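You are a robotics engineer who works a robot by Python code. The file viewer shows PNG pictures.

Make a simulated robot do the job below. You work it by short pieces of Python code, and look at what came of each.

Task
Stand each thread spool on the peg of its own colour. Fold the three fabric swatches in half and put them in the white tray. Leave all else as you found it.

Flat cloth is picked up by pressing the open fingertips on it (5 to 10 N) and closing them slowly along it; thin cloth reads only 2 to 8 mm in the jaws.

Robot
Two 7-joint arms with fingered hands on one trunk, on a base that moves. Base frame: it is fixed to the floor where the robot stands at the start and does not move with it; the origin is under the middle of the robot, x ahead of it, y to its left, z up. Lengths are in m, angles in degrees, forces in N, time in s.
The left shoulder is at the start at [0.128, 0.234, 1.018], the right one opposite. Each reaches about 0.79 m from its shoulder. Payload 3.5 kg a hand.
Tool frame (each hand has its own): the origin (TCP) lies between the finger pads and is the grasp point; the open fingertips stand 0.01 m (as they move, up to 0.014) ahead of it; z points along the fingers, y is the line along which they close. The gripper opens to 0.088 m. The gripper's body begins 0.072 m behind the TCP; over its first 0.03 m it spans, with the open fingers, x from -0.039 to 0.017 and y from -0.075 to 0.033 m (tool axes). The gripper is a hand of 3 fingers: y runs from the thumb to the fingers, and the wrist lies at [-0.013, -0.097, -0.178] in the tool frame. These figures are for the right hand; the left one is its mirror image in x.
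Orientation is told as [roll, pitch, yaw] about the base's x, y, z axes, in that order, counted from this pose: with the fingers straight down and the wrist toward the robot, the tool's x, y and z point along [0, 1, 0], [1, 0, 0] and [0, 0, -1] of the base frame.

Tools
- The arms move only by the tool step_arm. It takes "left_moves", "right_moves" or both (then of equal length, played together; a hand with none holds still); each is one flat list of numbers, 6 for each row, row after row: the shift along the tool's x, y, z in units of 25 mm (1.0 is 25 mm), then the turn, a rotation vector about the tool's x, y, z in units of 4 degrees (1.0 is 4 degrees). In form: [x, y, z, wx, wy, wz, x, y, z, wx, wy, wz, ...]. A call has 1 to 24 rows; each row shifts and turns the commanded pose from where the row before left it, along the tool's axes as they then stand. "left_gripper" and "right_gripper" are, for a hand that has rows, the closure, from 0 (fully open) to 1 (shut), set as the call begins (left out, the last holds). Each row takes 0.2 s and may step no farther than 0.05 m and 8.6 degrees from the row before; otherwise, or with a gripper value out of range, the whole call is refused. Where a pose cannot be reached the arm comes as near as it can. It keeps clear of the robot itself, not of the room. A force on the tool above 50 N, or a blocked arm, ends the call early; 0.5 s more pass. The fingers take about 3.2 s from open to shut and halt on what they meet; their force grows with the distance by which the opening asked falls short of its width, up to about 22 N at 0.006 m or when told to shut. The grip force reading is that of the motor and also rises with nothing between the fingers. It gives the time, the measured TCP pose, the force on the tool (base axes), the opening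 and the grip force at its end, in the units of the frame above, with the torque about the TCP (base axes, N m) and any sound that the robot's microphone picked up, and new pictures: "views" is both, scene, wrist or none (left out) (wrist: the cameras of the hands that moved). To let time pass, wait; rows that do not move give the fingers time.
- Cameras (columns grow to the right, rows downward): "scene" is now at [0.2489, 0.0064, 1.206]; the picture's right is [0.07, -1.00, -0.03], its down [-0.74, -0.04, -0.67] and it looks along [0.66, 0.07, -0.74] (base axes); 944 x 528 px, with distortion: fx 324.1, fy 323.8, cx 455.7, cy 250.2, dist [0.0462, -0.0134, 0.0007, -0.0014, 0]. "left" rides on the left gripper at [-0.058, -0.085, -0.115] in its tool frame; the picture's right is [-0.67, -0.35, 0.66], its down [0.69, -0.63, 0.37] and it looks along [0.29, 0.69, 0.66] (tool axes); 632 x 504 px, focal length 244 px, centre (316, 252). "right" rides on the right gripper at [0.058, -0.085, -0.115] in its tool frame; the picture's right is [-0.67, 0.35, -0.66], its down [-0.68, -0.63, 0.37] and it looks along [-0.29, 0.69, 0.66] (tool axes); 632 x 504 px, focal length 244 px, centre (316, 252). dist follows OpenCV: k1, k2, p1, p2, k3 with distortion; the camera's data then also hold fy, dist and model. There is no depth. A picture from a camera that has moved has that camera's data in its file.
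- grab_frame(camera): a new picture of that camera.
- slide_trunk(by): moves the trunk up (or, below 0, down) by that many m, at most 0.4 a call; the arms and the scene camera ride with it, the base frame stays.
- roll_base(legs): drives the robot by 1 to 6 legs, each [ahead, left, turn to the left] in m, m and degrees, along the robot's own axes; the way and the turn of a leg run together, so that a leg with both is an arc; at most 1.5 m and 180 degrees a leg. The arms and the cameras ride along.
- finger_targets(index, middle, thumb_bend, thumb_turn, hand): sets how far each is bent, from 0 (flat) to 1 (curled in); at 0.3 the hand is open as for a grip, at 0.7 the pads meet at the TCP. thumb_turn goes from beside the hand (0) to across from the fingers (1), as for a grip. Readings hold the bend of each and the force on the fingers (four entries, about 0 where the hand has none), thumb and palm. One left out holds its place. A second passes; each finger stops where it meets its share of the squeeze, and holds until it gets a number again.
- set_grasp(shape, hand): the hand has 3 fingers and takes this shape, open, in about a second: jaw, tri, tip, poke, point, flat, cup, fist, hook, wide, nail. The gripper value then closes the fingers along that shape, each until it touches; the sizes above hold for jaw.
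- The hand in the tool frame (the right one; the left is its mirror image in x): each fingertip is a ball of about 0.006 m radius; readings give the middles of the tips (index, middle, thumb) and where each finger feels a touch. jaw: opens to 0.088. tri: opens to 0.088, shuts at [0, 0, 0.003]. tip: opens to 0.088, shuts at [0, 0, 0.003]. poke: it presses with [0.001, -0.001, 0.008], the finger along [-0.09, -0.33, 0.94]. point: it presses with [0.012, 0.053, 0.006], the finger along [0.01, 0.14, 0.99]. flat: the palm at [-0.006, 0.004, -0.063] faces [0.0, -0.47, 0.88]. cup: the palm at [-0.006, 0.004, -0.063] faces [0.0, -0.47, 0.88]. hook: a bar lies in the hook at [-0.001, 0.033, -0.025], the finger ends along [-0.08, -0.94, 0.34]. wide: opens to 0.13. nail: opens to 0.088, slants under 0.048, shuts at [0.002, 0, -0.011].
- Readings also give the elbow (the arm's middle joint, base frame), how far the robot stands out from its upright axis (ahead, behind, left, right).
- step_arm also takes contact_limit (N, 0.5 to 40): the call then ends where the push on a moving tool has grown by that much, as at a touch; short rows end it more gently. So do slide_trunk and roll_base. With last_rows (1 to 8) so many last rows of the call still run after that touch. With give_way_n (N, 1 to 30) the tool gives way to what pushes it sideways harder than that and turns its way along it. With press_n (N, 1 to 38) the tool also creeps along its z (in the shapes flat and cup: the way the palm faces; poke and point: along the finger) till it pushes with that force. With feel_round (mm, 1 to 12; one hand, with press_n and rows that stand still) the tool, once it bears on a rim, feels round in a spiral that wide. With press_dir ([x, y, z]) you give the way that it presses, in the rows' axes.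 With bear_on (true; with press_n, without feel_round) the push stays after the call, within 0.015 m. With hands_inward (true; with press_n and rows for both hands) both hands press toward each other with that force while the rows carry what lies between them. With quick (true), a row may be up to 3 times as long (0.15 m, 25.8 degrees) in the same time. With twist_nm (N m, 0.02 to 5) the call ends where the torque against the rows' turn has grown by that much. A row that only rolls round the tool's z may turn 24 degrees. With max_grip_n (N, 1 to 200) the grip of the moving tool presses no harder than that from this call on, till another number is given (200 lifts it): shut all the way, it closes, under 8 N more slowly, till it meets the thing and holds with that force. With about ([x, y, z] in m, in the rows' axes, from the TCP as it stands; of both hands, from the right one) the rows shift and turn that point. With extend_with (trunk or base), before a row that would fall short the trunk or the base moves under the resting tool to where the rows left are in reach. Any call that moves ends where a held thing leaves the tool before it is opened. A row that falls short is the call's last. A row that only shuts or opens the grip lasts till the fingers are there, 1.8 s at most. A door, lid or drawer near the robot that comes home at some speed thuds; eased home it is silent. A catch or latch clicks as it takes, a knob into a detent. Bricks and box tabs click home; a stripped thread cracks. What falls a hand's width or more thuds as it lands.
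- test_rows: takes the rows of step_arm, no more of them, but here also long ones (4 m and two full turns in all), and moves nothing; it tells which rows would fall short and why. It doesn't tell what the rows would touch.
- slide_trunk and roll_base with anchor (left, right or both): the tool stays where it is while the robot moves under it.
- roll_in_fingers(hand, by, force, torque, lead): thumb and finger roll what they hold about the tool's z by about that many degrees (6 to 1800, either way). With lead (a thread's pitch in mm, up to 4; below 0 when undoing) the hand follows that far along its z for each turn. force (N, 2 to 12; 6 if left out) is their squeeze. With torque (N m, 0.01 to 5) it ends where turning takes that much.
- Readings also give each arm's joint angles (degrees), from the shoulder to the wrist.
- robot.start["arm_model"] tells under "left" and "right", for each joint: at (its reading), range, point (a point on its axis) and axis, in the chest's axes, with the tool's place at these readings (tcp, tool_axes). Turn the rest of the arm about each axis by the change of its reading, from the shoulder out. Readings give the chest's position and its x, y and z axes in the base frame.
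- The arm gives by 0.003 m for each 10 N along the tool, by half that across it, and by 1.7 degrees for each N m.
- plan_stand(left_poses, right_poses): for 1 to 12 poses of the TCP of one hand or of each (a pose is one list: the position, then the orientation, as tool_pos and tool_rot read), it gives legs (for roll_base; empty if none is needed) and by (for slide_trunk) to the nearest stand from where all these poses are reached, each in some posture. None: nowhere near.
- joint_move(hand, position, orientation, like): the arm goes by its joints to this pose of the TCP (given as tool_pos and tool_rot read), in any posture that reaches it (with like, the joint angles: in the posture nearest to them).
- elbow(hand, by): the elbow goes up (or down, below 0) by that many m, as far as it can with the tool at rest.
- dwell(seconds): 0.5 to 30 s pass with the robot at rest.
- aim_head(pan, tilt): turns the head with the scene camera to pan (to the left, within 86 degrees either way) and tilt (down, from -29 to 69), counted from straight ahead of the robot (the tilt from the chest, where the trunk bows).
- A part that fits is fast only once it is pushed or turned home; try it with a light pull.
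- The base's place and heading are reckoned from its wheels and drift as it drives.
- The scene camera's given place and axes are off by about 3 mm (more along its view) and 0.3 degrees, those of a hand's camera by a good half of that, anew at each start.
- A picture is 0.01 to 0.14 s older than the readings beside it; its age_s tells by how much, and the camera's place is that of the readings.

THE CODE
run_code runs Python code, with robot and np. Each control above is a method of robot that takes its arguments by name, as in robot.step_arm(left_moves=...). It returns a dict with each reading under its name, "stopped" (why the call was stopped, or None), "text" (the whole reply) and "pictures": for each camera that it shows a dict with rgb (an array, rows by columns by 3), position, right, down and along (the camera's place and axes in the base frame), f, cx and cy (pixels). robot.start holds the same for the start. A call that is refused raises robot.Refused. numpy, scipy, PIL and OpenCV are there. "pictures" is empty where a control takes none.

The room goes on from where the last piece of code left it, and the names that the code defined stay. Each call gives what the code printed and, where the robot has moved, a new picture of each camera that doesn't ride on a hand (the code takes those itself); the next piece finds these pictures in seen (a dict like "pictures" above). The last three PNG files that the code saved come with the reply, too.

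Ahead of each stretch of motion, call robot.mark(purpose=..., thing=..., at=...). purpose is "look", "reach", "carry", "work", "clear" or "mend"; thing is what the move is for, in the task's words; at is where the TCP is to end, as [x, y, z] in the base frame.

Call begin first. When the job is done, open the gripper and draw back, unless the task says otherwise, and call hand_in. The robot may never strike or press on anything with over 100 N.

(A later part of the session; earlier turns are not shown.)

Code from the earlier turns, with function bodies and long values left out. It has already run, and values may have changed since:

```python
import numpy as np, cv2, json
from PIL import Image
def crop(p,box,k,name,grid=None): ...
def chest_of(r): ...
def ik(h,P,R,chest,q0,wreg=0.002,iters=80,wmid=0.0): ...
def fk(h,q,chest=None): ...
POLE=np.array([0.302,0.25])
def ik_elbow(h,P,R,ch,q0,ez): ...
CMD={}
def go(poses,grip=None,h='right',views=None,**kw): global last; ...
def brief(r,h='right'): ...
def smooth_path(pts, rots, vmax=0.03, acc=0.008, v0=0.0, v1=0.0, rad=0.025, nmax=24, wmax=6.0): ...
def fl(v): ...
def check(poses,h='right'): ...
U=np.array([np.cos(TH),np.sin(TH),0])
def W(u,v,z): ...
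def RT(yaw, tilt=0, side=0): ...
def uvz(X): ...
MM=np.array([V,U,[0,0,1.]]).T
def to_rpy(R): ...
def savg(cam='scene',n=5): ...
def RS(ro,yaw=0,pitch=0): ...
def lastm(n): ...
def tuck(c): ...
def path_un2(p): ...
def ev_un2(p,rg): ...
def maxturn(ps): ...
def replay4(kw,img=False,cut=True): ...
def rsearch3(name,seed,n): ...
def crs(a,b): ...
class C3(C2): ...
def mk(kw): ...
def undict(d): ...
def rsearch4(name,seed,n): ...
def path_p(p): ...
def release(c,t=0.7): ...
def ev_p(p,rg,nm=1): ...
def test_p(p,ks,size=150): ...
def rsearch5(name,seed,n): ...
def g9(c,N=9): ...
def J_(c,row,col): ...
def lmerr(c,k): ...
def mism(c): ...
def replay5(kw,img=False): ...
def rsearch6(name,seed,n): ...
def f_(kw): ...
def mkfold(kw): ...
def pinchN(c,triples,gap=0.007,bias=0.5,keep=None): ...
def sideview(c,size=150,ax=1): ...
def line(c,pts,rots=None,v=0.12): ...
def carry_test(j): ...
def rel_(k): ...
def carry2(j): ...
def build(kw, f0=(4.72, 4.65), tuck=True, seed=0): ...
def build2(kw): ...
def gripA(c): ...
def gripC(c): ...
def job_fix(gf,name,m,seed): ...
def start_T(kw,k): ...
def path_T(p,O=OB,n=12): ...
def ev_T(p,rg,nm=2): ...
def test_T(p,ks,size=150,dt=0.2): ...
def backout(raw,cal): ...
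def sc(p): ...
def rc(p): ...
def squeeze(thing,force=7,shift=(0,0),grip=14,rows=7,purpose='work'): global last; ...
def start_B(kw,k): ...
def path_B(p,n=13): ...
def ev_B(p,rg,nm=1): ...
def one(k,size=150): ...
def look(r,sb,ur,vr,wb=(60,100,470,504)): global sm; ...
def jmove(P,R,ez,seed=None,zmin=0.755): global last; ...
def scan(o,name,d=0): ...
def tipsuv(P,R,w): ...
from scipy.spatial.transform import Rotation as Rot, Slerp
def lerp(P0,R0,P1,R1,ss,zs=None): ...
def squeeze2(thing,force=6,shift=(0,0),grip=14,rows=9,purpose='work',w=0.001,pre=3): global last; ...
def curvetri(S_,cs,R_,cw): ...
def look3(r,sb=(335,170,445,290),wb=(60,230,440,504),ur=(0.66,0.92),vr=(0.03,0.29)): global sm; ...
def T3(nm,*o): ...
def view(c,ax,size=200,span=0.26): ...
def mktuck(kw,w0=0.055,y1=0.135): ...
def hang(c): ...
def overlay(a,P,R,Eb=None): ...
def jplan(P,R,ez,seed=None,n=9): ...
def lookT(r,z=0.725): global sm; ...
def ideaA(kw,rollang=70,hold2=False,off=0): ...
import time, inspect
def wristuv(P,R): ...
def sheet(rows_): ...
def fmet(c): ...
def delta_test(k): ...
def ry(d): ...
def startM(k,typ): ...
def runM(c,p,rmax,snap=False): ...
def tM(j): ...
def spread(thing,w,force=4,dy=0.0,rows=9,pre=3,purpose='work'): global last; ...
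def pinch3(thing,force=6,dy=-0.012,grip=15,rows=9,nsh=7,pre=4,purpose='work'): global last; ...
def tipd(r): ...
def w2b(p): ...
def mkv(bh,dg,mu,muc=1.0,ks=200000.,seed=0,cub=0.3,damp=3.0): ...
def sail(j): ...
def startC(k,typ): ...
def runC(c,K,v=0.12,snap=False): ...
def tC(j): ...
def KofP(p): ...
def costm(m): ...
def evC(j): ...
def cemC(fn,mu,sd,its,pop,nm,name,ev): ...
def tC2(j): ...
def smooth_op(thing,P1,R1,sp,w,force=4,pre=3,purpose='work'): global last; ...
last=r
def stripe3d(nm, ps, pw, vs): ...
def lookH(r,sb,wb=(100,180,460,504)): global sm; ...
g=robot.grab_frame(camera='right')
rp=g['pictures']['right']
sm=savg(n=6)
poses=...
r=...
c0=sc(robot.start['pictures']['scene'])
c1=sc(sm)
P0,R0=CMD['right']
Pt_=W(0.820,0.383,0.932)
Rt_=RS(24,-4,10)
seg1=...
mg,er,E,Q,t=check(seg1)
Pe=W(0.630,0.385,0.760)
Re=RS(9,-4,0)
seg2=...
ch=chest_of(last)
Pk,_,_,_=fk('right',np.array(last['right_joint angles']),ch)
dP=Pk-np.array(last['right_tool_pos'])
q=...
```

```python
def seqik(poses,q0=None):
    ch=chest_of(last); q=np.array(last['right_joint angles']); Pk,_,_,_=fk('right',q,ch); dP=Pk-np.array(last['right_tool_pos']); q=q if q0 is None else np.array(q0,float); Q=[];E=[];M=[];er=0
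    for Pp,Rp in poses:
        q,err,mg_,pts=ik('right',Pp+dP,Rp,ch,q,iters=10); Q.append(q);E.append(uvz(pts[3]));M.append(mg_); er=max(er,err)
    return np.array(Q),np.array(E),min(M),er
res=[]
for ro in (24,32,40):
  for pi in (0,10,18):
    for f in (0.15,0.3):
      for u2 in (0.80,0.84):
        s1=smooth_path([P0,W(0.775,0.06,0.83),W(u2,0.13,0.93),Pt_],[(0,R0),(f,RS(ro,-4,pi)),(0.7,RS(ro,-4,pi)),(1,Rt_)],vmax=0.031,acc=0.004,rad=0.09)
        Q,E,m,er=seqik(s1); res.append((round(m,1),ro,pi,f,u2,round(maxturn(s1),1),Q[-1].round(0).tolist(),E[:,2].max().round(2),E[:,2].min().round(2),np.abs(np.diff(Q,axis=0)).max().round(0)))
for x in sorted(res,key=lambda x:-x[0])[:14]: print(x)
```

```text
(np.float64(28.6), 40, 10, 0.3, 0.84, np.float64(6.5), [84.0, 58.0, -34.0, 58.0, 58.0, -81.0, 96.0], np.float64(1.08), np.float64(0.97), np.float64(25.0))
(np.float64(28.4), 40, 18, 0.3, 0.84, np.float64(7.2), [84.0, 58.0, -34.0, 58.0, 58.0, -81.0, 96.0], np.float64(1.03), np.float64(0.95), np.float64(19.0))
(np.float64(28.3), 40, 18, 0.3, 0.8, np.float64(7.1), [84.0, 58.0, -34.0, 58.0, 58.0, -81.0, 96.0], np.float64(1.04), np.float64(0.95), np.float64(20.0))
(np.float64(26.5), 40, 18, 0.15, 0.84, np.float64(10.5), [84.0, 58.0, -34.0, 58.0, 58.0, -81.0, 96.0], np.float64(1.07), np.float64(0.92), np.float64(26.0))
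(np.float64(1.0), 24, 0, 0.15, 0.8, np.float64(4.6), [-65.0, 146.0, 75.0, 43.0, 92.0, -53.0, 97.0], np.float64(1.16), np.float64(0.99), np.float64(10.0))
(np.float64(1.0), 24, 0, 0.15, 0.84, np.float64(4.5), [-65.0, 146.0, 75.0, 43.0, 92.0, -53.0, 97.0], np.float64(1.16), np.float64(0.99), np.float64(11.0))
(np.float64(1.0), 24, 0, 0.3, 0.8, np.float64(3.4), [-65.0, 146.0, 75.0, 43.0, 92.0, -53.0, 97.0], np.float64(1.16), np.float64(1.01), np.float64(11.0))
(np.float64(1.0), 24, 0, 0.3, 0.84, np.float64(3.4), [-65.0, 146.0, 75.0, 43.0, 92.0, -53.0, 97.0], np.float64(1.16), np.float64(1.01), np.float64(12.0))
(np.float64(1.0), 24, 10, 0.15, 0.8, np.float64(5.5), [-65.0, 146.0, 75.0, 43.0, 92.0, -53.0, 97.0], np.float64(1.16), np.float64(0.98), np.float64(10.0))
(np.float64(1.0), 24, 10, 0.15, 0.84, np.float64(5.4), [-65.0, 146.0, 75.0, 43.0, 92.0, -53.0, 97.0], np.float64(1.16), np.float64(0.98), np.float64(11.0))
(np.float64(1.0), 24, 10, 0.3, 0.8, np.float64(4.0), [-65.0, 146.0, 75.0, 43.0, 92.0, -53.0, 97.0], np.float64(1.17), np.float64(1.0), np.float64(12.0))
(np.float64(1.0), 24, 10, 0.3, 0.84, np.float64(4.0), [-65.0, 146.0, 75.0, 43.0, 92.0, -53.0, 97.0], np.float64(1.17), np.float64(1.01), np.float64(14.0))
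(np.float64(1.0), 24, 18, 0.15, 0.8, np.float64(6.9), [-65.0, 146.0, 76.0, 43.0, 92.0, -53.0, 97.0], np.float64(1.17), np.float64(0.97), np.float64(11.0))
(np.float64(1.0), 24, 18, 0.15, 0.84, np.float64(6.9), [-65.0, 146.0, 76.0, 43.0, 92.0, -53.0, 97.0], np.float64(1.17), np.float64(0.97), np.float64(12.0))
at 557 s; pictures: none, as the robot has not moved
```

```python
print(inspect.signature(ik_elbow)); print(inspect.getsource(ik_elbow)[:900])
ch=chest_of(last); q0=np.array(last['right_joint angles']); Pk,Rk_,_,pts0=fk('right',q0,ch)
def lower_elbow(q,dz):
    q=q.copy(); z0=fk('right',q,ch)[3][3][2]
    for it in range(200):
        J=[];Je=[]; Pn,Rn,_,pt=fk('right',q,ch)
        if pt[3][2]<=z0+dz: break
        for k in range(7):
            d=q.copy(); d[k]+=0.01; P2,R2,_,p2=fk('right',d,ch); J.append(np.r_[P2-Pn,Rot.from_matrix(R2@Rn.T).as_rotvec()]); Je.append(p2[3][2]-pt[3][2])
        n=np.linalg.svd(np.array(J).T)[2][-1]; n*=-np.sign(n@np.array(Je)); q=ik('right',Pk,Rk_,ch,q+n*1.0,iters=3)[0]
    return q
for dz in (-0.06,-0.10,-0.14):
    q1=lower_elbow(q0,dz)
    for ro,pi in ((24,10),(30,12)):
        s1=smooth_path([P0,W(0.775,0.06,0.83),W(0.82,0.13,0.93),Pt_],[(0,R0),(0.3,RS(ro,-4,pi)),(0.7,RS(ro,-4,pi)),(1,Rt_)],vmax=0.031,acc=0.004,rad=0.09)
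        Q,E,m,er=seqik(s1,q1); Q2,E2,m2,er2=seqik(seg2,Q[-1])
        print(dz,q1.round(0),ro,pi,round(m,1),Q[-1].round(0),E[:,2].max().round(2),E[:,2].min().round(2),np.abs(np.diff(Q,axis=0)).max().round(0),'| lay',round(m2,1),Q2[-1].round(0),E2[-1].round(3))
```

```text
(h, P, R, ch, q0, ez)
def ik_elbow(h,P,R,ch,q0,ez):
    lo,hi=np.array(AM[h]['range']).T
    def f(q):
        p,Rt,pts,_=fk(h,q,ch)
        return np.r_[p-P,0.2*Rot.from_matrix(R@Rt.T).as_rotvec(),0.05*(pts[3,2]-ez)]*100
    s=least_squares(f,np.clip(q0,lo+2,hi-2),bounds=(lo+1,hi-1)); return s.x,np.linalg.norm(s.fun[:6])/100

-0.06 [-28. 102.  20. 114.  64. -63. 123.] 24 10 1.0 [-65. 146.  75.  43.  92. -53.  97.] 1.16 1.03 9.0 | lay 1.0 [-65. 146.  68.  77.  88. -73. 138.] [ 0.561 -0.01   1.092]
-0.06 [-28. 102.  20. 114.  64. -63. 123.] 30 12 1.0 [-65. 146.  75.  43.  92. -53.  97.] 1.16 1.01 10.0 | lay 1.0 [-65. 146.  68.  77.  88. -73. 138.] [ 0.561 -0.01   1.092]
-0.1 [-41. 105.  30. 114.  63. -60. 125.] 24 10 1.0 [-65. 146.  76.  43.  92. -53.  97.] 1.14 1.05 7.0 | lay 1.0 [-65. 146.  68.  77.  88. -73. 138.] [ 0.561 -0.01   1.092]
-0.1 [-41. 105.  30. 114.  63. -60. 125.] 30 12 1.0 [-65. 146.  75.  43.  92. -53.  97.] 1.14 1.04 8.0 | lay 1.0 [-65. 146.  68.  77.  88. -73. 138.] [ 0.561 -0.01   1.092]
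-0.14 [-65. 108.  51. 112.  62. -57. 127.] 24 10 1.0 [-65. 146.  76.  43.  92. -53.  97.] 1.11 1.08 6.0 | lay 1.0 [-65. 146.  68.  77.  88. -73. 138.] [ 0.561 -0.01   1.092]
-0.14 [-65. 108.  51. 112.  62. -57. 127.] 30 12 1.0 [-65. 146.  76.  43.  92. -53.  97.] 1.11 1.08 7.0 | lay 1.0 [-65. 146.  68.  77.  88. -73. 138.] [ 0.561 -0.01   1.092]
at 557 s; pictures: none, as the robot has not moved
```

```python
def null_to(q,P,R,q1t):
    q=ik('right',P,R,ch,q,iters=40)[0]
    for it in range(300):
        if abs(q[0]-q1t)<0.7: break
        J=[]; Pn,Rn,_,pt=fk('right',q,ch)
        for k in range(7):
            d=q.copy(); d[k]+=0.01; P2,R2,_,p2=fk('right',d,ch); J.append(np.r_[P2-Pn,Rot.from_matrix(R2@Rn.T).as_rotvec()])
        n=np.linalg.svd(np.array(J).T)[2][-1]; n*=np.sign(n[0])*np.sign(q1t-q[0]); q=ik('right',P,R,ch,q+n*0.8,iters=3)[0]
    return q
dP=Pk-np.array(last['right_tool_pos'])
Pj=W(0.785,0.065,0.845); Rj=RS(18,-3,4)
for q1t in (10,20,30):
    qj=null_to(q0,Pj+dP,Rj,q1t); pts=[fk('right',q0+(qj-q0)*s,ch) for s in np.linspace(0,1,7)]
    s1=smooth_path([Pj,W(0.81,0.10,0.935),Pt_],[(0,Rj),(0.3,RS(24,-4,8)),(1,Rt_)],vmax=0.031,acc=0.005,rad=0.08)
    Q,E,m,er=seqik(s1,qj); Q2,E2,m2,er2=seqik(seg2,Q[-1])
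    print(q1t,qj.round(0),[uvz(p[0]-dP).round(3).tolist() for p in pts[1:-1:2]],'elb',uvz(pts[-1][3][3]).round(3),'\n   ',round(m,1),Q[-1].round(0),E[:,2].max().round(2),E[:,2].min().round(2),np.abs(np.diff(Q,axis=0)).max().round(0),'| lay',round(m2,1),Q2[-1].round(0),E2[-1].round(3),E2[:,2].min().round(3))
```

```text
10 [ 10.  63.  34. 108.  73. -99.  90.] [[0.739, 0.063, 0.769], [0.764, 0.07, 0.811], [0.78, 0.068, 0.838]] elb [ 0.118 -0.572  0.812] 
    36.3 [ 81.  52. -18.  57.  48. -86.  90.] 0.97 0.88 8.0 | lay 42.4 [  64.   35.  -22.   82.   53. -122.  122.] [0.519 0.062 0.852] 0.852
20 [  20.   52.   39.  108.   70. -112.   85.] [[0.743, 0.066, 0.776], [0.772, 0.071, 0.826], [0.785, 0.065, 0.846]] elb [ 0.16  -0.782  0.602] 
    35.8 [ 79.  47.  -7.  57.  41. -88.  86.] 0.95 0.83 6.0 | lay 40.9 [  61.   26.  -10.   82.   42. -123.  113.] [0.487 0.075 0.826] 0.826
30 [  30.   42.   45.  109.   65. -122.   77.] [[0.748, 0.069, 0.786], [0.782, 0.07, 0.847], [0.791, 0.061, 0.857]] elb [ 0.185 -0.924  0.335] 
    35.2 [ 79.  42.   2.  57.  34. -90.  81.] 0.94 0.8 6.0 | lay 41.5 [  60.   18.   -1.   82.   31. -122.  104.] [0.456 0.09  0.81 ] 0.81
at 557 s; pictures: none, as the robot has not moved
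```

```python
for q1t in (-6,-3,0,3,6):
    qj=null_to(q0,Pj+dP,Rj,q1t); pts=[fk('right',q0+(qj-q0)*s,ch) for s in np.linspace(0,1,7)]
    s1=smooth_path([Pj,W(0.81,0.10,0.935),Pt_],[(0,Rj),(0.3,RS(24,-4,8)),(1,Rt_)],vmax=0.031,acc=0.005,rad=0.08)
    Q,E,m,er=seqik(s1,qj); Q2,E2,m2,er2=seqik(seg2,Q[-1])
    print(q1t,qj.round(0),[uvz(p[0]-dP).round(3).tolist() for p in pts[1:-1:2]],'elb',uvz(pts[-1][2][3]).round(3),'\n   ',round(m,1),Q[-1].round(0),E[:,2].max().round(2),E[:,2].min().round(2),np.abs(np.diff(Q,axis=0)).max().round(0),'| lay',round(m2,1),Q2[-1].round(0),E2[-1].round(3),E2[:,2].min().round(3))
```

```text
-6 [ -6.  79.  32. 107.  75. -81.  96.] [[0.735, 0.061, 0.762], [0.757, 0.069, 0.798], [0.776, 0.068, 0.83]] elb [ 0.544 -0.259  0.961] 
    37.3 [ 84.  57. -31.  58.  56. -82.  95.] 1.05 0.96 24.0 | lay 41.4 [  69.   45.  -38.   83.   64. -116.  131.] [0.549 0.052 0.894] 0.894
-3 [ -4.  77.  32. 107.  75. -83.  96.] [[0.735, 0.061, 0.763], [0.758, 0.069, 0.799], [0.777, 0.068, 0.831]] elb [ 0.543 -0.256  0.947] 
    37.1 [ 83.  57. -30.  57.  56. -83.  95.] 1.03 0.95 18.0 | lay 42.0 [  69.   45.  -37.   83.   64. -116.  130.] [0.547 0.053 0.89 ] 0.89
0 [ -0.  74.  32. 107.  74. -87.  94.] [[0.736, 0.062, 0.764], [0.759, 0.07, 0.801], [0.778, 0.068, 0.832]] elb [ 0.542 -0.251  0.932] 
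    36.9 [ 83.  56. -28.  57.  54. -83.  94.] 1.0 0.93 14.0 | lay 43.0 [  68.   43.  -34.   83.   62. -118.  129.] [0.543 0.054 0.883] 0.883
3 [  2.  71.  33. 107.  74. -90.  93.] [[0.737, 0.062, 0.766], [0.76, 0.07, 0.804], [0.778, 0.068, 0.834]] elb [ 0.541 -0.245  0.916] 
    36.8 [ 82.  55. -25.  57.  53. -84.  93.] 0.98 0.92 11.0 | lay 44.6 [  66.   41.  -31.   83.   60. -119.  127.] [0.537 0.056 0.875] 0.875
6 [  5.  68.  33. 108.  74. -94.  92.] [[0.738, 0.063, 0.767], [0.762, 0.07, 0.806], [0.779, 0.068, 0.836]] elb [ 0.54  -0.238  0.9  ] 
    36.6 [ 81.  54. -22.  57.  51. -85.  92.] 0.97 0.9 10.0 | lay 44.0 [  65.   39.  -28.   83.   58. -120.  126.] [0.531 0.058 0.866] 0.866
at 557 s; pictures: none, as the robot has not moved
```

```python
import time
print(brief(last) if 'last' in globals() else None)
print(uvz(CMD['right'][0]))
print(q0,dP,len(seg2))
```

```text
t 556.7 stop None pos [0.7105, 0.1433, 0.7449] [7.8, 0.5, 9.2] err [ 1.  -1.2 -0.1] F [1.1, 0.3, -0.5] w 0.0 gf 20.4 [0.1, 0.0, 0.1, 0.1, 0.0, 0.0] 
   q [-17.3, 93.7, 14.8, 115.1, 65.7, -71.2, 118.4] elb [0.58, -0.177, 1.025] tips [[0.0052, -0.0005, 0.0025], [-0.0082, -0.0003, 0.0031], [-0.0009, -0.0102, 0.0028]]
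None
[0.722 0.055 0.745]
[-17.3  93.7  14.8 115.1  65.7 -71.2 118.4] [-0.0019 -0.0024  0.0037] 19
at 557 s; pictures: none, as the robot has not moved
```

```python
sm=savg(n=3); Image.fromarray(sm['rgb']).resize((1888,1056),Image.LANCZOS).save('a.png')
rr=robot.grab_frame(camera='right'); Image.fromarray(rr['pictures']['right']['rgb']).resize((1264,1008),Image.LANCZOS).save('b.png')
Pj=W(0.785,0.065,0.845); Rj=RS(18,-3,4)
ch=chest_of(last); q0=np.array(last['right_joint angles'])
qj=null_to(q0,Pj+dP,Rj,0); print(qj.round(0))
for t_ in np.linspace(0,1,9):
    o=fk('right',q0+(qj-q0)*t_,ch); print(np.round(np.r_[uvz(o[0]),uvz(o[2][3])],3), np.degrees(Rot.from_matrix(MM.T@o[1]@RT(0).T@MM).as_rotvec()).round(0))
Pt_=W(0.820,0.383,0.932); Rt_=RS(24,-4,10)
seg1=smooth_path([Pj,W(0.81,0.10,0.935),Pt_],[(0,Rj),(0.3,RS(24,-4,8)),(1,Rt_)],vmax=0.031,acc=0.005,rad=0.08)
Q,E,mg,er=seqik(seg1+seg2,qj); print(len(seg1),mg,er)
for p,q,e in zip(seg1+seg2,Q,E): print(uvz(p[0]).round(3),np.round(q),np.round(e,3))
```

```text
[ -0.  74.  32. 107.  74. -87.  94.]
[ 0.721  0.052  0.749  0.554 -0.248  1.025] [-0. -8. -2.]
[ 0.731  0.058  0.763  0.552 -0.252  1.014] [ 1. -9. -2.]
[ 0.74   0.063  0.778  0.551 -0.254  1.003] [  1. -11.  -3.]
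[ 0.749  0.066  0.792  0.549 -0.256  0.992] [  2. -12.  -3.]
[ 0.757  0.068  0.805  0.548 -0.257  0.98 ] [  3. -13.  -3.]
[ 0.764  0.068  0.818  0.547 -0.257  0.968] [  3. -14.  -3.]
[ 0.771  0.067  0.829  0.545 -0.256  0.956] [  3. -16.  -3.]
[ 0.777  0.066  0.84   0.544 -0.254  0.944] [  4. -17.  -3.]
[ 0.783  0.063  0.849  0.542 -0.251  0.932] [  3. -18.  -4.]
18 36.948955506226824 1.6598870948086822e-07
[0.786 0.066 0.848] [ -0.  74.  32. 107.  75. -87.  94.] [ 0.543 -0.251  0.933]
[0.788 0.069 0.854] [  0.  75.  33. 107.  75. -87.  94.] [ 0.545 -0.249  0.935]
[0.791 0.073 0.866] [  1.  76.  33. 106.  76. -87.  94.] [ 0.548 -0.245  0.94 ]
[0.795 0.081 0.881] [  3.  77.  33. 105.  77. -87.  94.] [ 0.553 -0.24   0.947]
[0.8   0.093 0.899] [  6.  80.  31. 103.  78. -86.  94.] [ 0.56  -0.231  0.957]
[0.806 0.113 0.916] [ 11.  83.  27. 101.  78. -85.  95.] [ 0.568 -0.219  0.97 ]
[0.81  0.14  0.929] [ 19.  86.  18.  98.  78. -82.  97.] [ 0.578 -0.201  0.988]
[0.812 0.17  0.934] [ 31.  89.   4.  95.  78. -81. 100.] [ 0.587 -0.177  1.002]
[0.814 0.201 0.934] [ 44.  86.  -7.  92.  76. -83. 101.] [ 0.595 -0.148  0.997]
[0.815 0.232 0.934] [ 53.  81. -13.  89.  73. -86. 102.] [ 0.6   -0.116  0.985]
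[0.816 0.262 0.933] [ 60.  75. -17.  84.  69. -88. 101.] [ 0.602 -0.083  0.977]
[0.817 0.293 0.933] [ 66.  70. -20.  79.  66. -89. 100.] [ 0.6   -0.05   0.972]
[0.818 0.32  0.933] [ 71.  66. -23.  74.  62. -89.  99.] [ 0.596 -0.021  0.971]
[0.819 0.343 0.932] [ 75.  62. -24.  69.  60. -87.  97.] [0.591 0.003 0.973]
[0.819 0.36  0.932] [ 79.  60. -26.  64.  57. -86.  96.] [0.586 0.022 0.976]
[0.82  0.373 0.932] [ 81.  58. -27.  61.  56. -85.  95.] [0.582 0.035 0.979]
[0.82  0.38  0.932] [ 82.  56. -28.  58.  55. -84.  94.] [0.579 0.043 0.981]
[0.82  0.383 0.932] [ 83.  56. -28.  57.  54. -83.  94.] [0.577 0.046 0.982]
[0.82  0.383 0.93 ] [ 83.  56. -28.  58.  54. -83.  94.] [0.577 0.046 0.981]
[0.818 0.383 0.924] [ 82.  56. -28.  58.  54. -83.  95.] [0.577 0.046 0.978]
[0.815 0.384 0.914] [ 81.  55. -28.  59.  54. -83.  95.] [0.577 0.044 0.973]
[0.808 0.384 0.902] [ 80.  55. -28.  60.  54. -84.  97.] [0.577 0.042 0.967]
[0.797 0.384 0.888] [ 78.  55. -28.  63.  55. -86. 100.] [0.577 0.039 0.958]
[0.782 0.384 0.878] [ 76.  55. -28.  66.  55. -89. 103.] [0.576 0.036 0.951]
[0.767 0.384 0.868] [ 74.  54. -28.  69.  56. -92. 106.] [0.575 0.034 0.944]
[0.752 0.385 0.859] [ 73.  54. -28.  72.  57. -94. 109.] [0.574 0.032 0.937]
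[0.737 0.385 0.849] [ 72.  53. -28.  75.  58. -97. 112.] [0.573 0.031 0.93 ]
[0.722 0.385 0.839] [  71.   52.  -29.   77.   58. -100.  114.] [0.571 0.032 0.924]
[0.708 0.385 0.829] [  70.   51.  -30.   79.   59. -103.  117.] [0.568 0.034 0.919]
[0.693 0.385 0.818] [  70.   50.  -30.   80.   60. -106.  119.] [0.564 0.037 0.913]
[0.679 0.385 0.807] [  69.   49.  -31.   81.   60. -109.  122.] [0.561 0.04  0.907]
[0.666 0.385 0.796] [  69.   47.  -32.   82.   61. -112.  124.] [0.557 0.043 0.901]
[0.653 0.385 0.784] [  68.   46.  -33.   83.   62. -114.  126.] [0.552 0.047 0.895]
[0.643 0.385 0.774] [  68.   45.  -33.   83.   62. -116.  127.] [0.549 0.05  0.89 ]
[0.636 0.385 0.766] [  68.   44.  -34.   83.   62. -117.  128.] [0.546 0.052 0.886]
[0.632 0.385 0.762] [  68.   43.  -34.   83.   62. -117.  129.] [0.544 0.053 0.884]
[0.63  0.385 0.76 ] [  68.   43.  -34.   83.   62. -118.  129.] [0.543 0.054 0.883]
at 557 s; pictures: a.png, b.png
```

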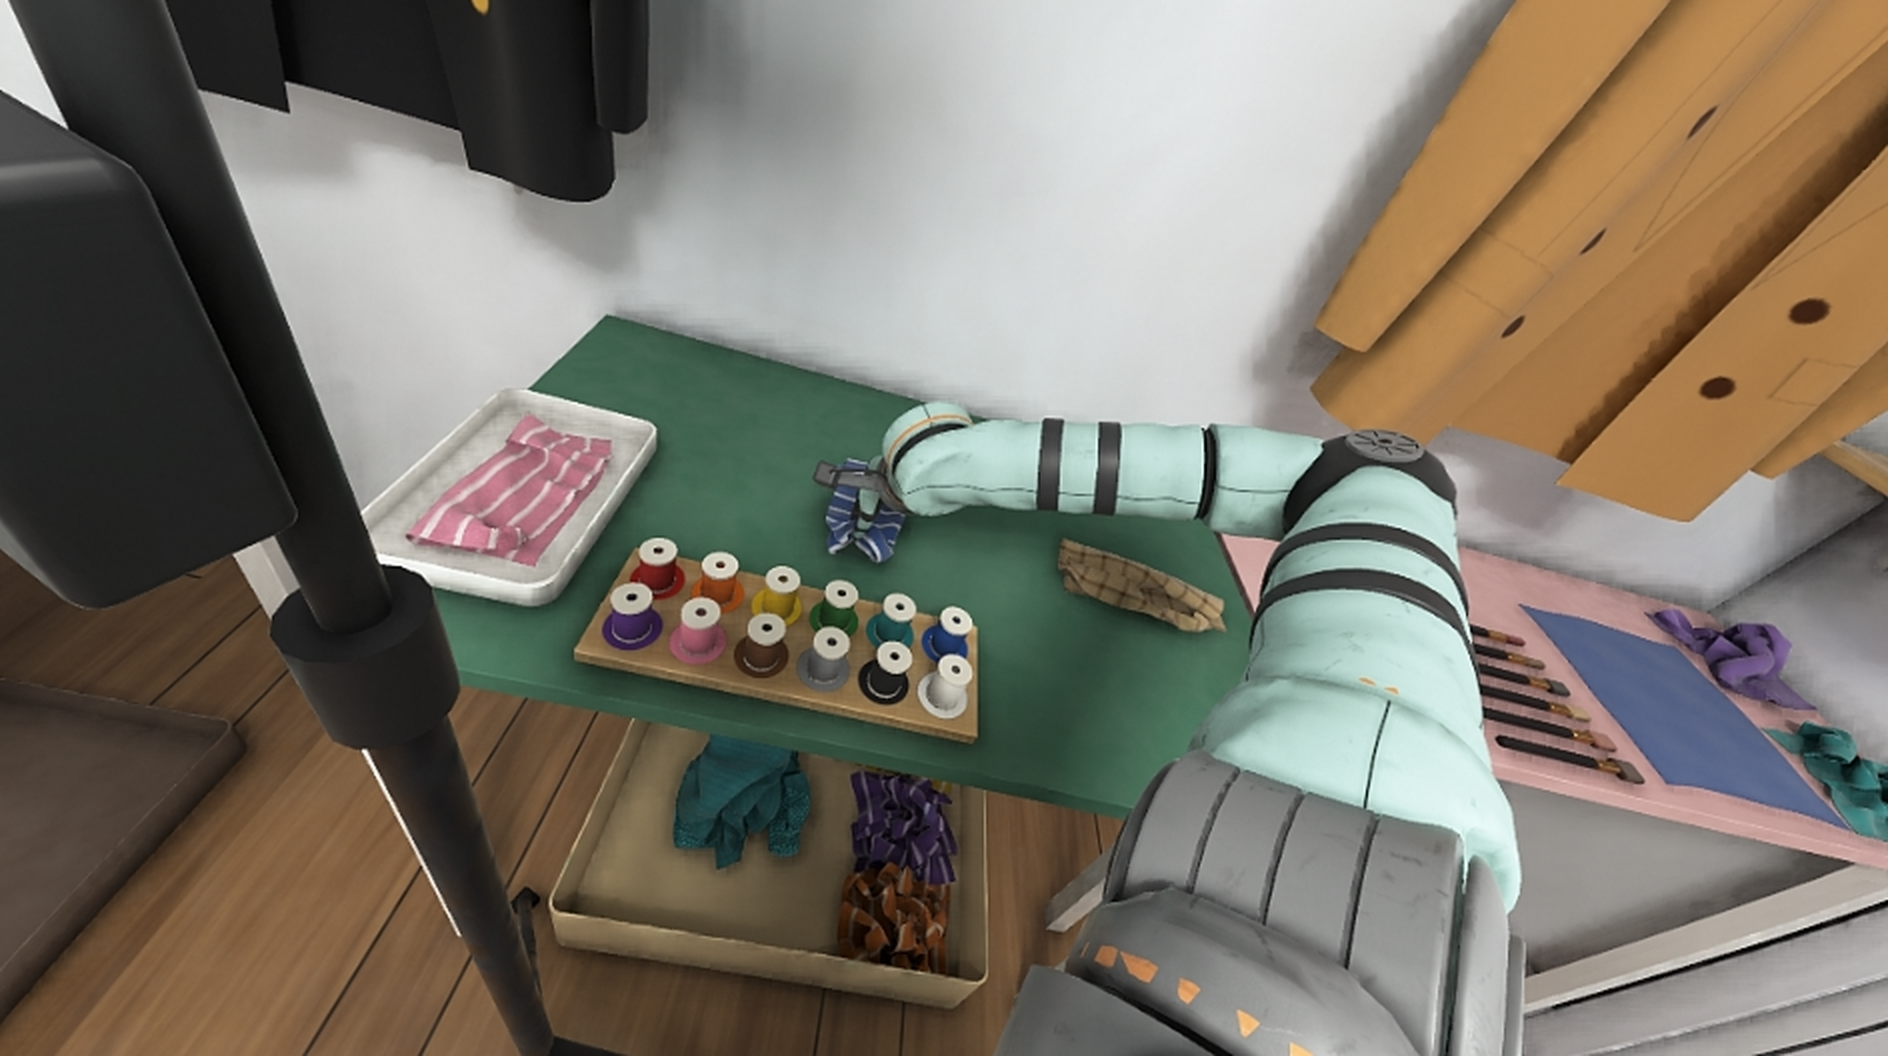

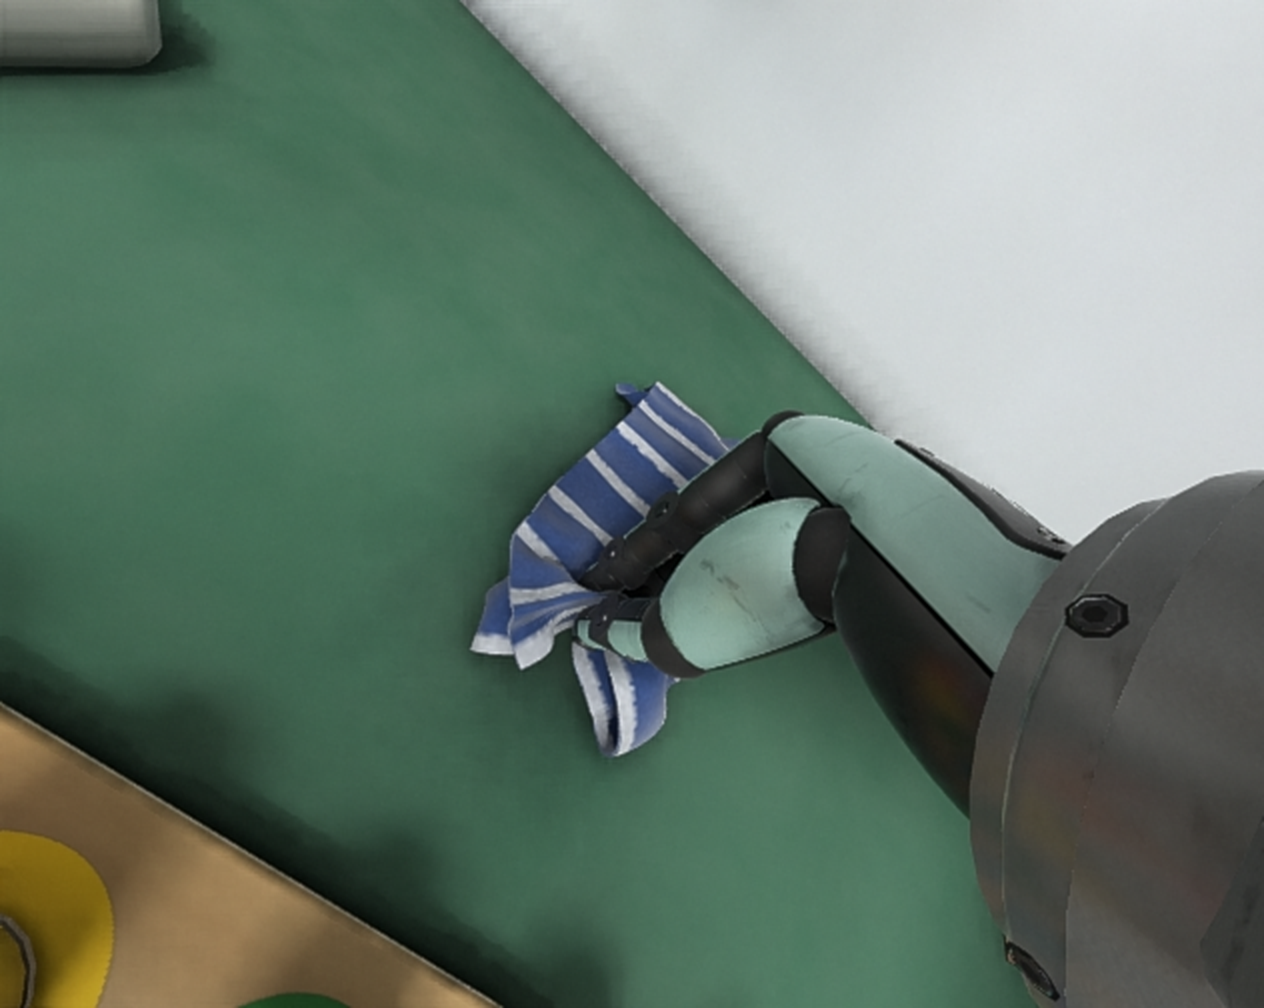

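```python
robot.mark(purpose='carry',thing='folded blue fabric swatch to the white tray',at=fl(seg2[-1][0]))
r=robot.joint_move(hand='right',position=fl(Pj),orientation=to_rpy(Rj),like=[float(x) for x in qj]); last=r; CMD['right']=(Pj,Rj)
brief(r); tipd(r)
mg,er,E,Q,t=check(seg1); print(mg,er,t,Q[-1].round(0),E[:,2].round(3))
tp=np.array(r['right_fingertips']); d=np.linalg.norm(tp[:2]-tp[2],axis=1)
if r['stopped'] is None and mg>10 and er<0.001 and E[:,2].max()<1.02 and d.min()>0.009:
    r=go(seg1,views='both'); brief(r); tipd(r)
    lookH(r,(130,110,400,310),(40,140,440,504))
```

```text
t 558.0 stop None pos [0.7709, 0.1625, 0.8458] [18.1, -3.9, 10.3] err [0.1 0.2 0.8] F [-0.4, 0.1, -1.4] w 0.0 gf 20.0 [0.0, 0.0, 0.0, 0.0, 0.0, 0.0] 
   q [-1.4, 74.3, 32.7, 107.2, 74.5, -85.9, 94.3] elb [0.569, -0.184, 0.934] tips [[0.0052, -0.0005, 0.0025], [-0.0082, -0.0003, 0.0031], [-0.0009, -0.0102, 0.0028]]
tip dists [11.5 12.3]
36.959643637199264 1.6456912348988137e-07 every row is in reach [ 83.  56. -28.  58.  55. -83.  94.] [0.936 0.939 0.944 0.951 0.961 0.974 0.993 1.008 1.002 0.988 0.979 0.974 0.973 0.974 0.977 0.979 0.982 0.982]
t 562.2 stop None pos [0.7662, 0.4829, 0.9323] [24.1, -10.1, 11.2] err [0.3 0.8 0.3] F [-0.8, -0.6, -1.2] w 0.0 gf 19.8 [0.1, 0.1, 0.0, 0.0, 0.0, 0.0] 
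   q [81.7, 55.4, -25.2, 58.6, 53.2, -84.1, 93.7] elb [0.567, 0.117, 0.977] tips [[0.0052, -0.0005, 0.0025], [-0.0082, -0.0003, 0.0031], [-0.0009, -0.0102, 0.0028]]
tip dists [11.5 12.3]
at 563 s; pictures: scene, b.png, a.png
```

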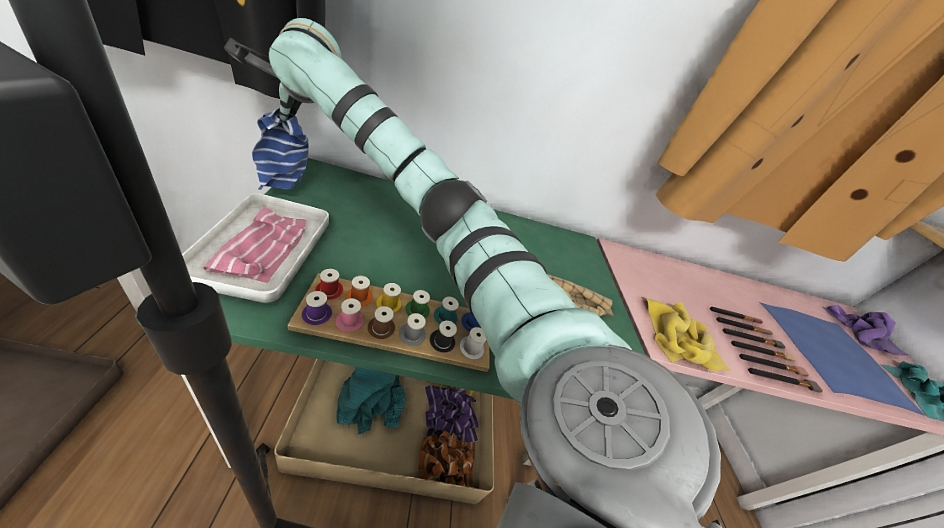

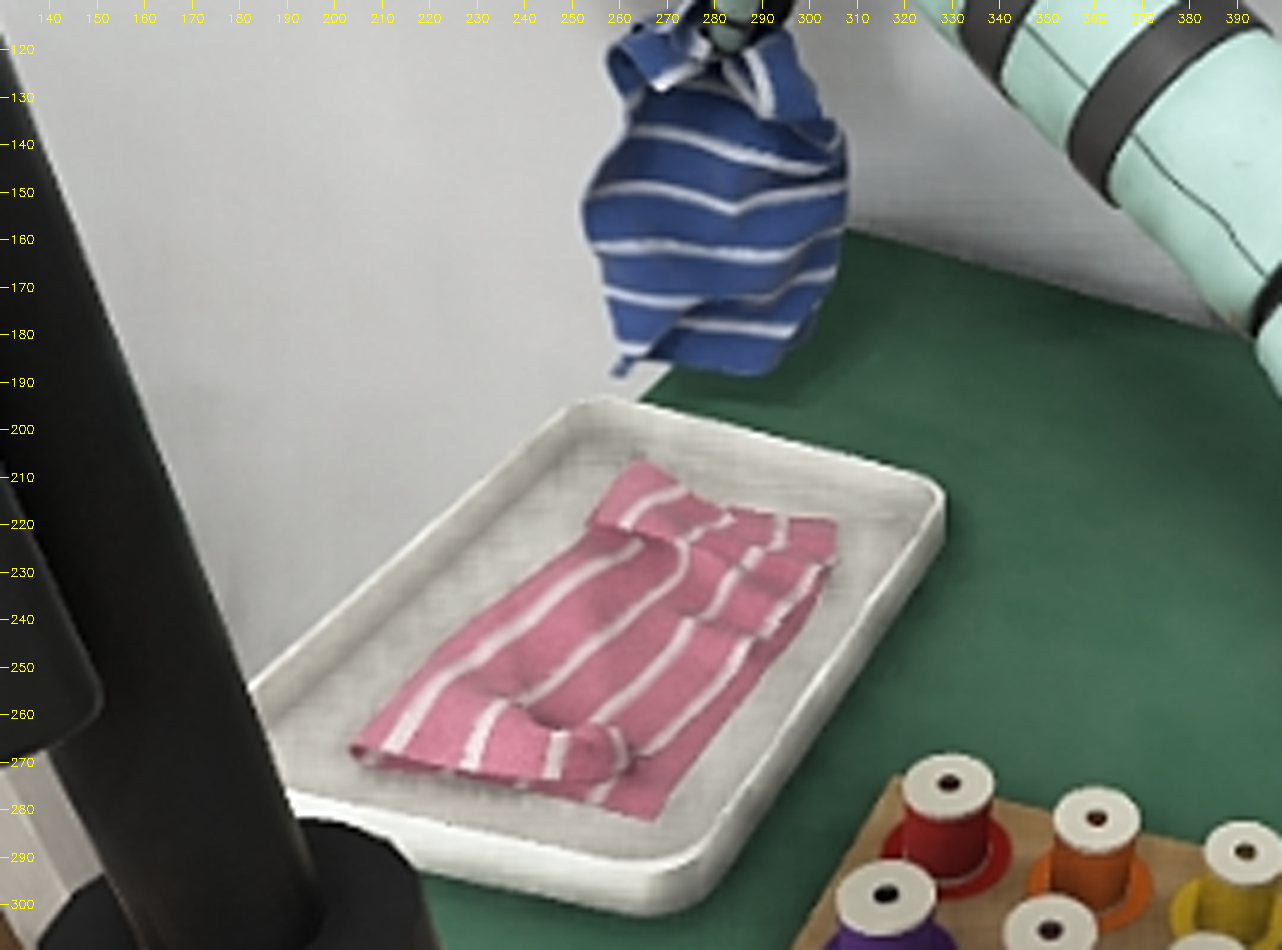

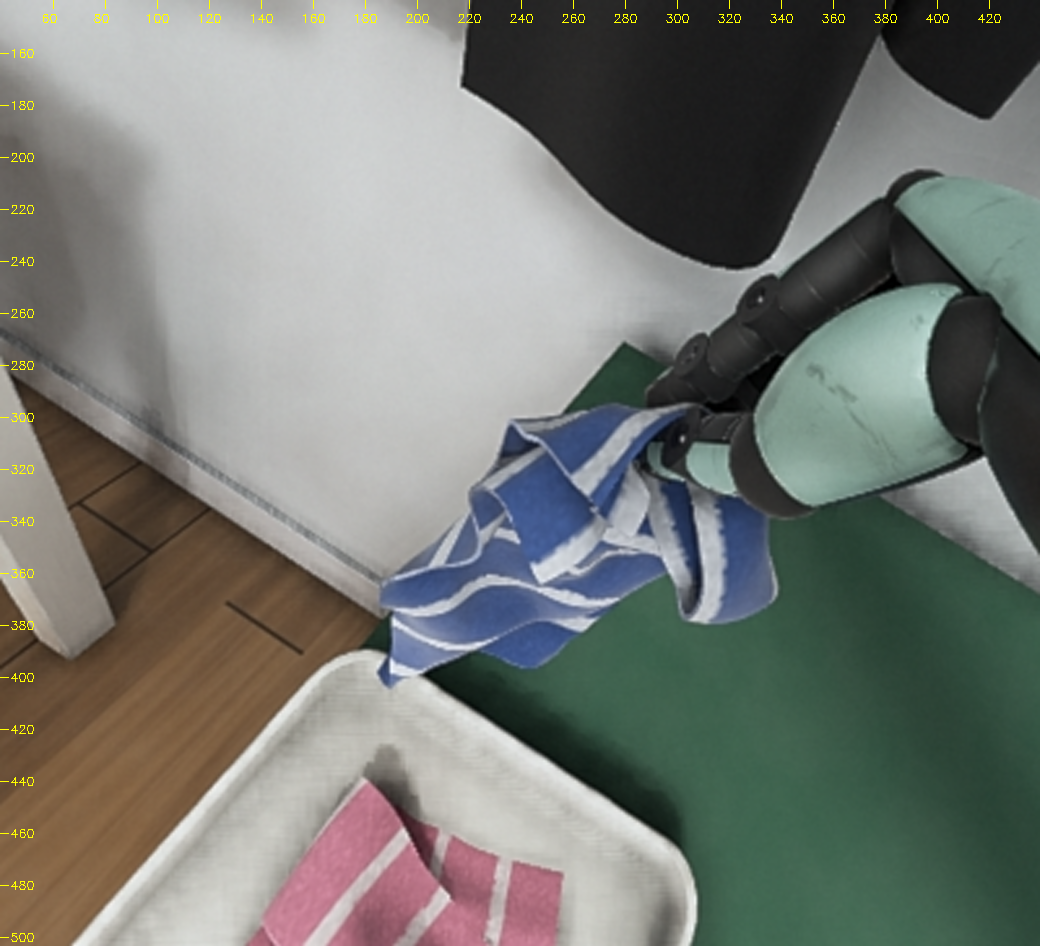

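```python
rw=r
for a,b in [((260,188),(189,402)),((290,188),(243,396)),((252.5,152),(186,366)),((268.5,128),(248,363))]:
    try: print(T3(sm,a,r['pictures']['right'],b))
    except Exception as e: print(e)
```

```text
too many values to unpack (expected 2)
too many values to unpack (expected 2)
too many values to unpack (expected 2)
too many values to unpack (expected 2)
at 563 s; pictures: none, as the robot has not moved
```

```python
for a,b in [((260,188),(189,402)),((290,188),(243,396)),((252.5,152),(186,366)),((268.5,128),(248,363)),((291,133),(305,378))]:
    T3(str(a),(sc(sm),a),(rc(r['pictures']['right']),b))
```

```text
(260, 188) [0.7865 0.4284 0.7719] [1.  2.2]
(290, 188) [0.8184 0.3869 0.7665] [0.7 1.4]
(252.5, 152) [0.7808 0.4309 0.8547] [0.1 0.3]
(268.5, 128) [0.7755 0.3926 0.9157] [0.4 1.3]
(291, 133) [0.7883 0.3611 0.9113] [0.2 0.5]
at 563 s; pictures: none, as the robot has not moved
```

```python
mg,er,E,Q,t=check(seg2); print(mg,er,t,Q[-1].round(0),E[:,2].round(3))
if mg>10 and E[:,2].min()>0.868:
    r=go(seg2,views='both'); brief(r); tipd(r); lookT(r,0.735)
```

```text
43.75094177837042 1.04560115302655e-07 every row is in reach [  66.   42.  -31.   84.   61. -119.  128.] [0.976 0.973 0.969 0.962 0.953 0.946 0.938 0.931 0.924 0.918 0.912 0.906 0.9   0.893 0.887 0.882 0.879 0.876 0.876]
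t 567.3 stop None pos [0.5772, 0.4609, 0.7605] [9.0, 0.1, 11.2] err [0.1 0.4 0.5] F [-1.0, 0.1, -0.3] w 0.0 gf 20.6 [0.1, 0.0, 0.0, 0.0, 0.1, 0.1] 
   q [66.5, 42.0, -31.7, 83.1, 60.6, -118.4, 127.9] elb [0.5291, 0.12, 0.877] tips [[0.0052, -0.0005, 0.0025], [-0.0082, -0.0003, 0.0031], [-0.0009, -0.0102, 0.0028]]
tip dists [11.5 12.3]
at 567 s; pictures: scene, b.png, a.png, c.png
```

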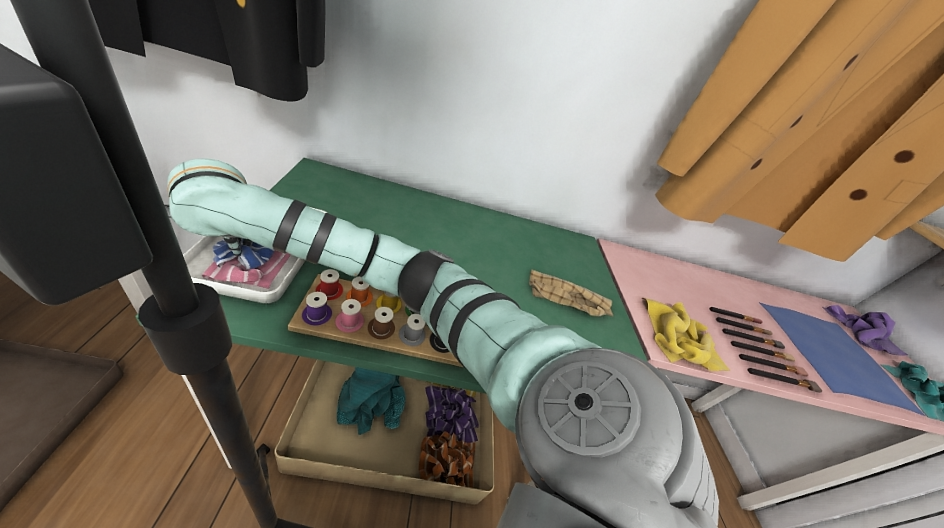

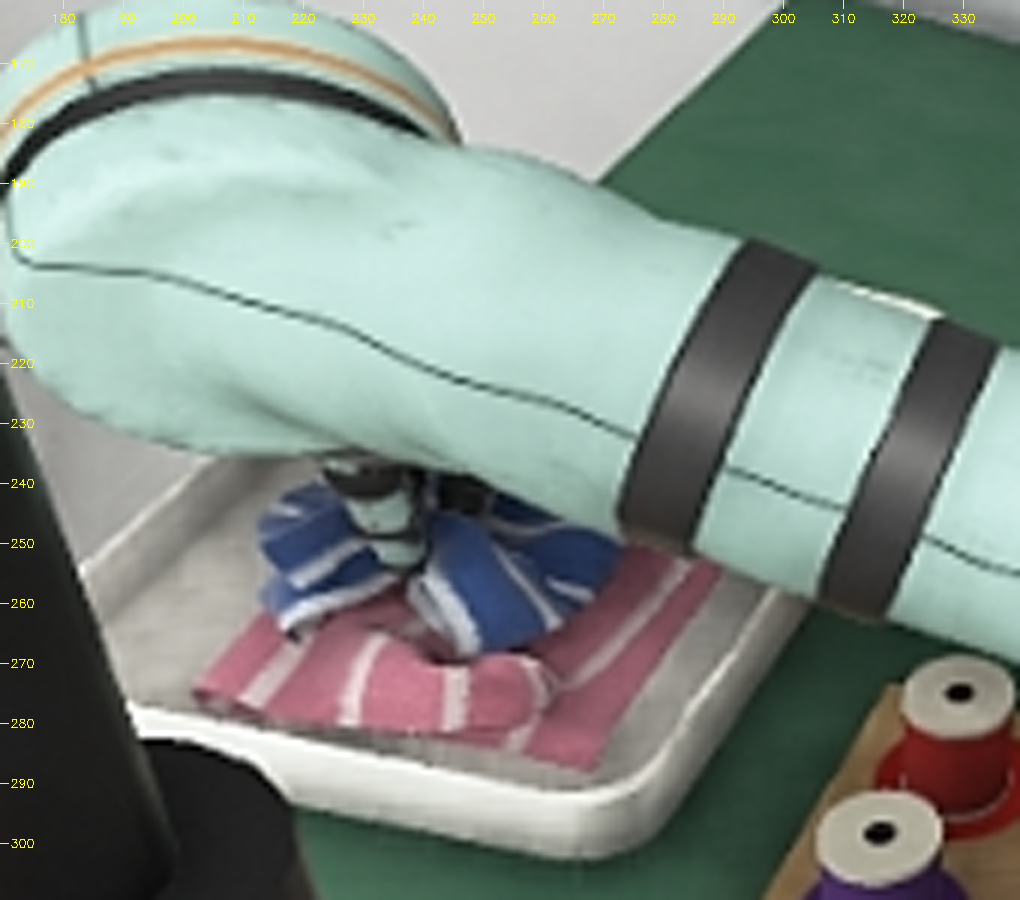

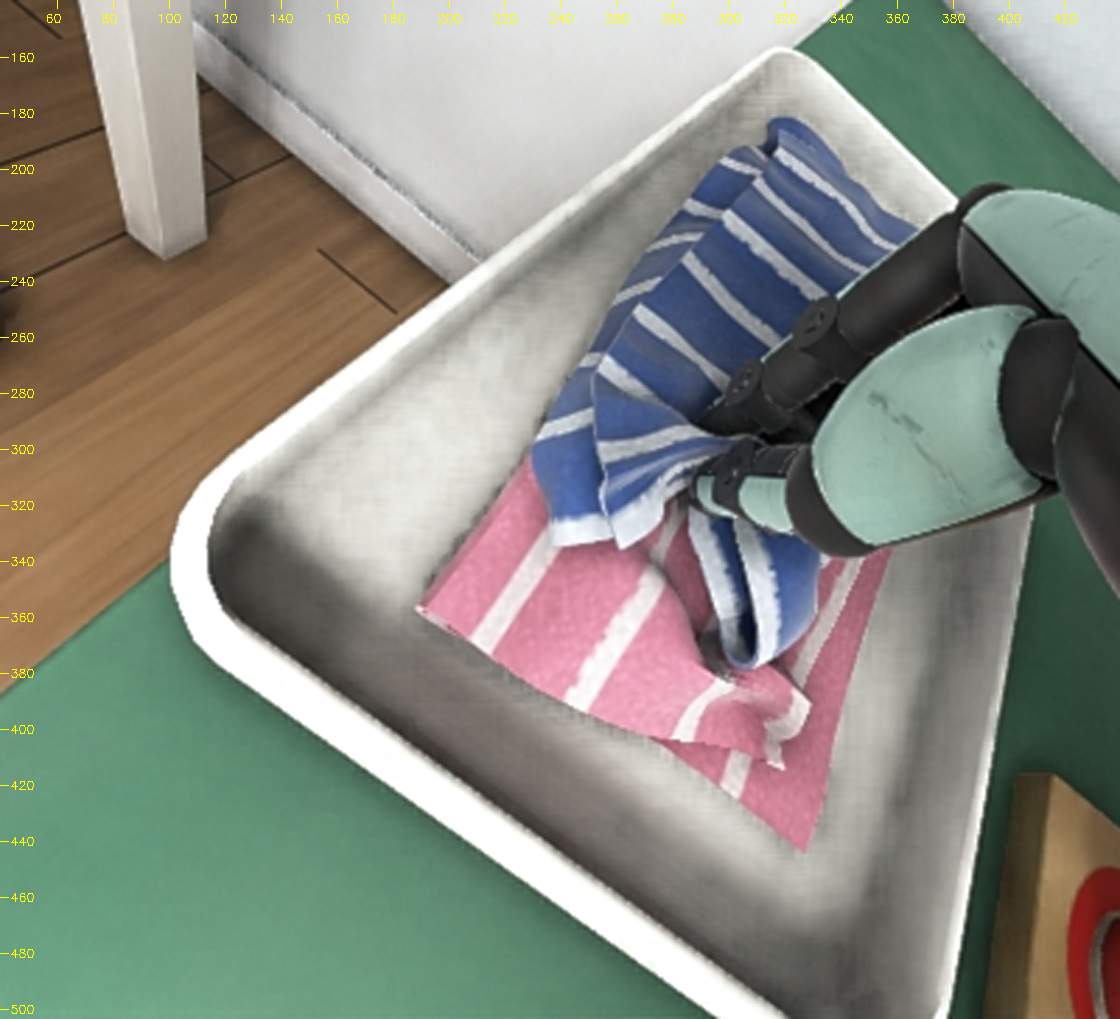

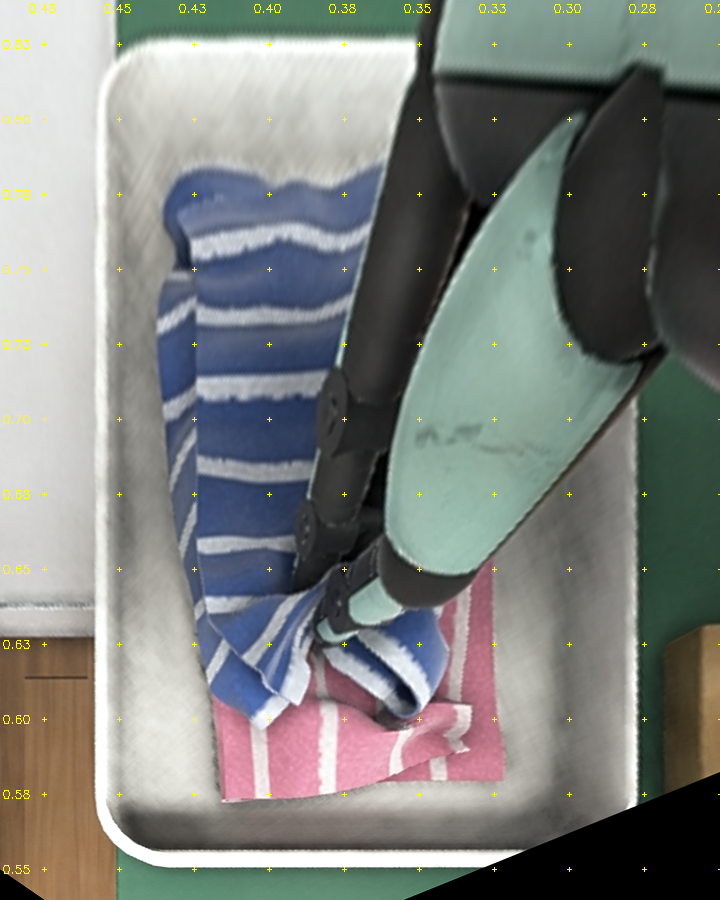

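```python
P,R=CMD['right']
r=go(smooth_path([P,W(0.629,0.385,0.751)],[(0,R),(1,RS(6,-4,1))],vmax=0.006,acc=0.003),contact_limit=6); brief(r)
r=spread('lay the folded blue swatch down in the tray and smooth its end',0.040,force=3.5,dy=-0.018,rows=8,pre=3,purpose='carry')
lookT(r,0.74)
```

```text
t 568.6 stop None pos [0.576, 0.4601, 0.7513] [6.1, -1.1, 11.3] err [-0.1 -0.2  0.3] F [-0.4, 1.5, 0.1] w 0.0 gf 19.9 [0.0, 0.1, 0.0, 0.0, 0.0, 0.0] 
   q [67.0, 40.7, -33.2, 81.3, 59.6, -119.9, 127.8] elb [0.524, 0.126, 0.876] tips [[0.0052, -0.0005, 0.0025], [-0.0082, -0.0003, 0.0031], [-0.0009, -0.0102, 0.0028]]
pressed at z 0.7474 [-0.4, -0.2, -0.4]
t 571.5 stop None pos [0.558, 0.4578, 0.7418] [6.2, -1.1, 11.3] err [0.  0.  1.5] F [-1.1, -0.4, 0.0] w 0.0396 gf 0.1 [0.0, 0.1, 0.1, 0.1, 0.0, 0.1] 
   q [65.6, 39.0, -33.5, 83.5, 59.3, -122.3, 130.8] elb [0.517, 0.125, 0.866] tips [[0.005, 0.0258, 0.0037], [-0.0087, 0.0261, 0.0021], [0.0001, -0.0273, 0.0019]]
at 572 s; pictures: scene, b.png, a.png, c.png
```

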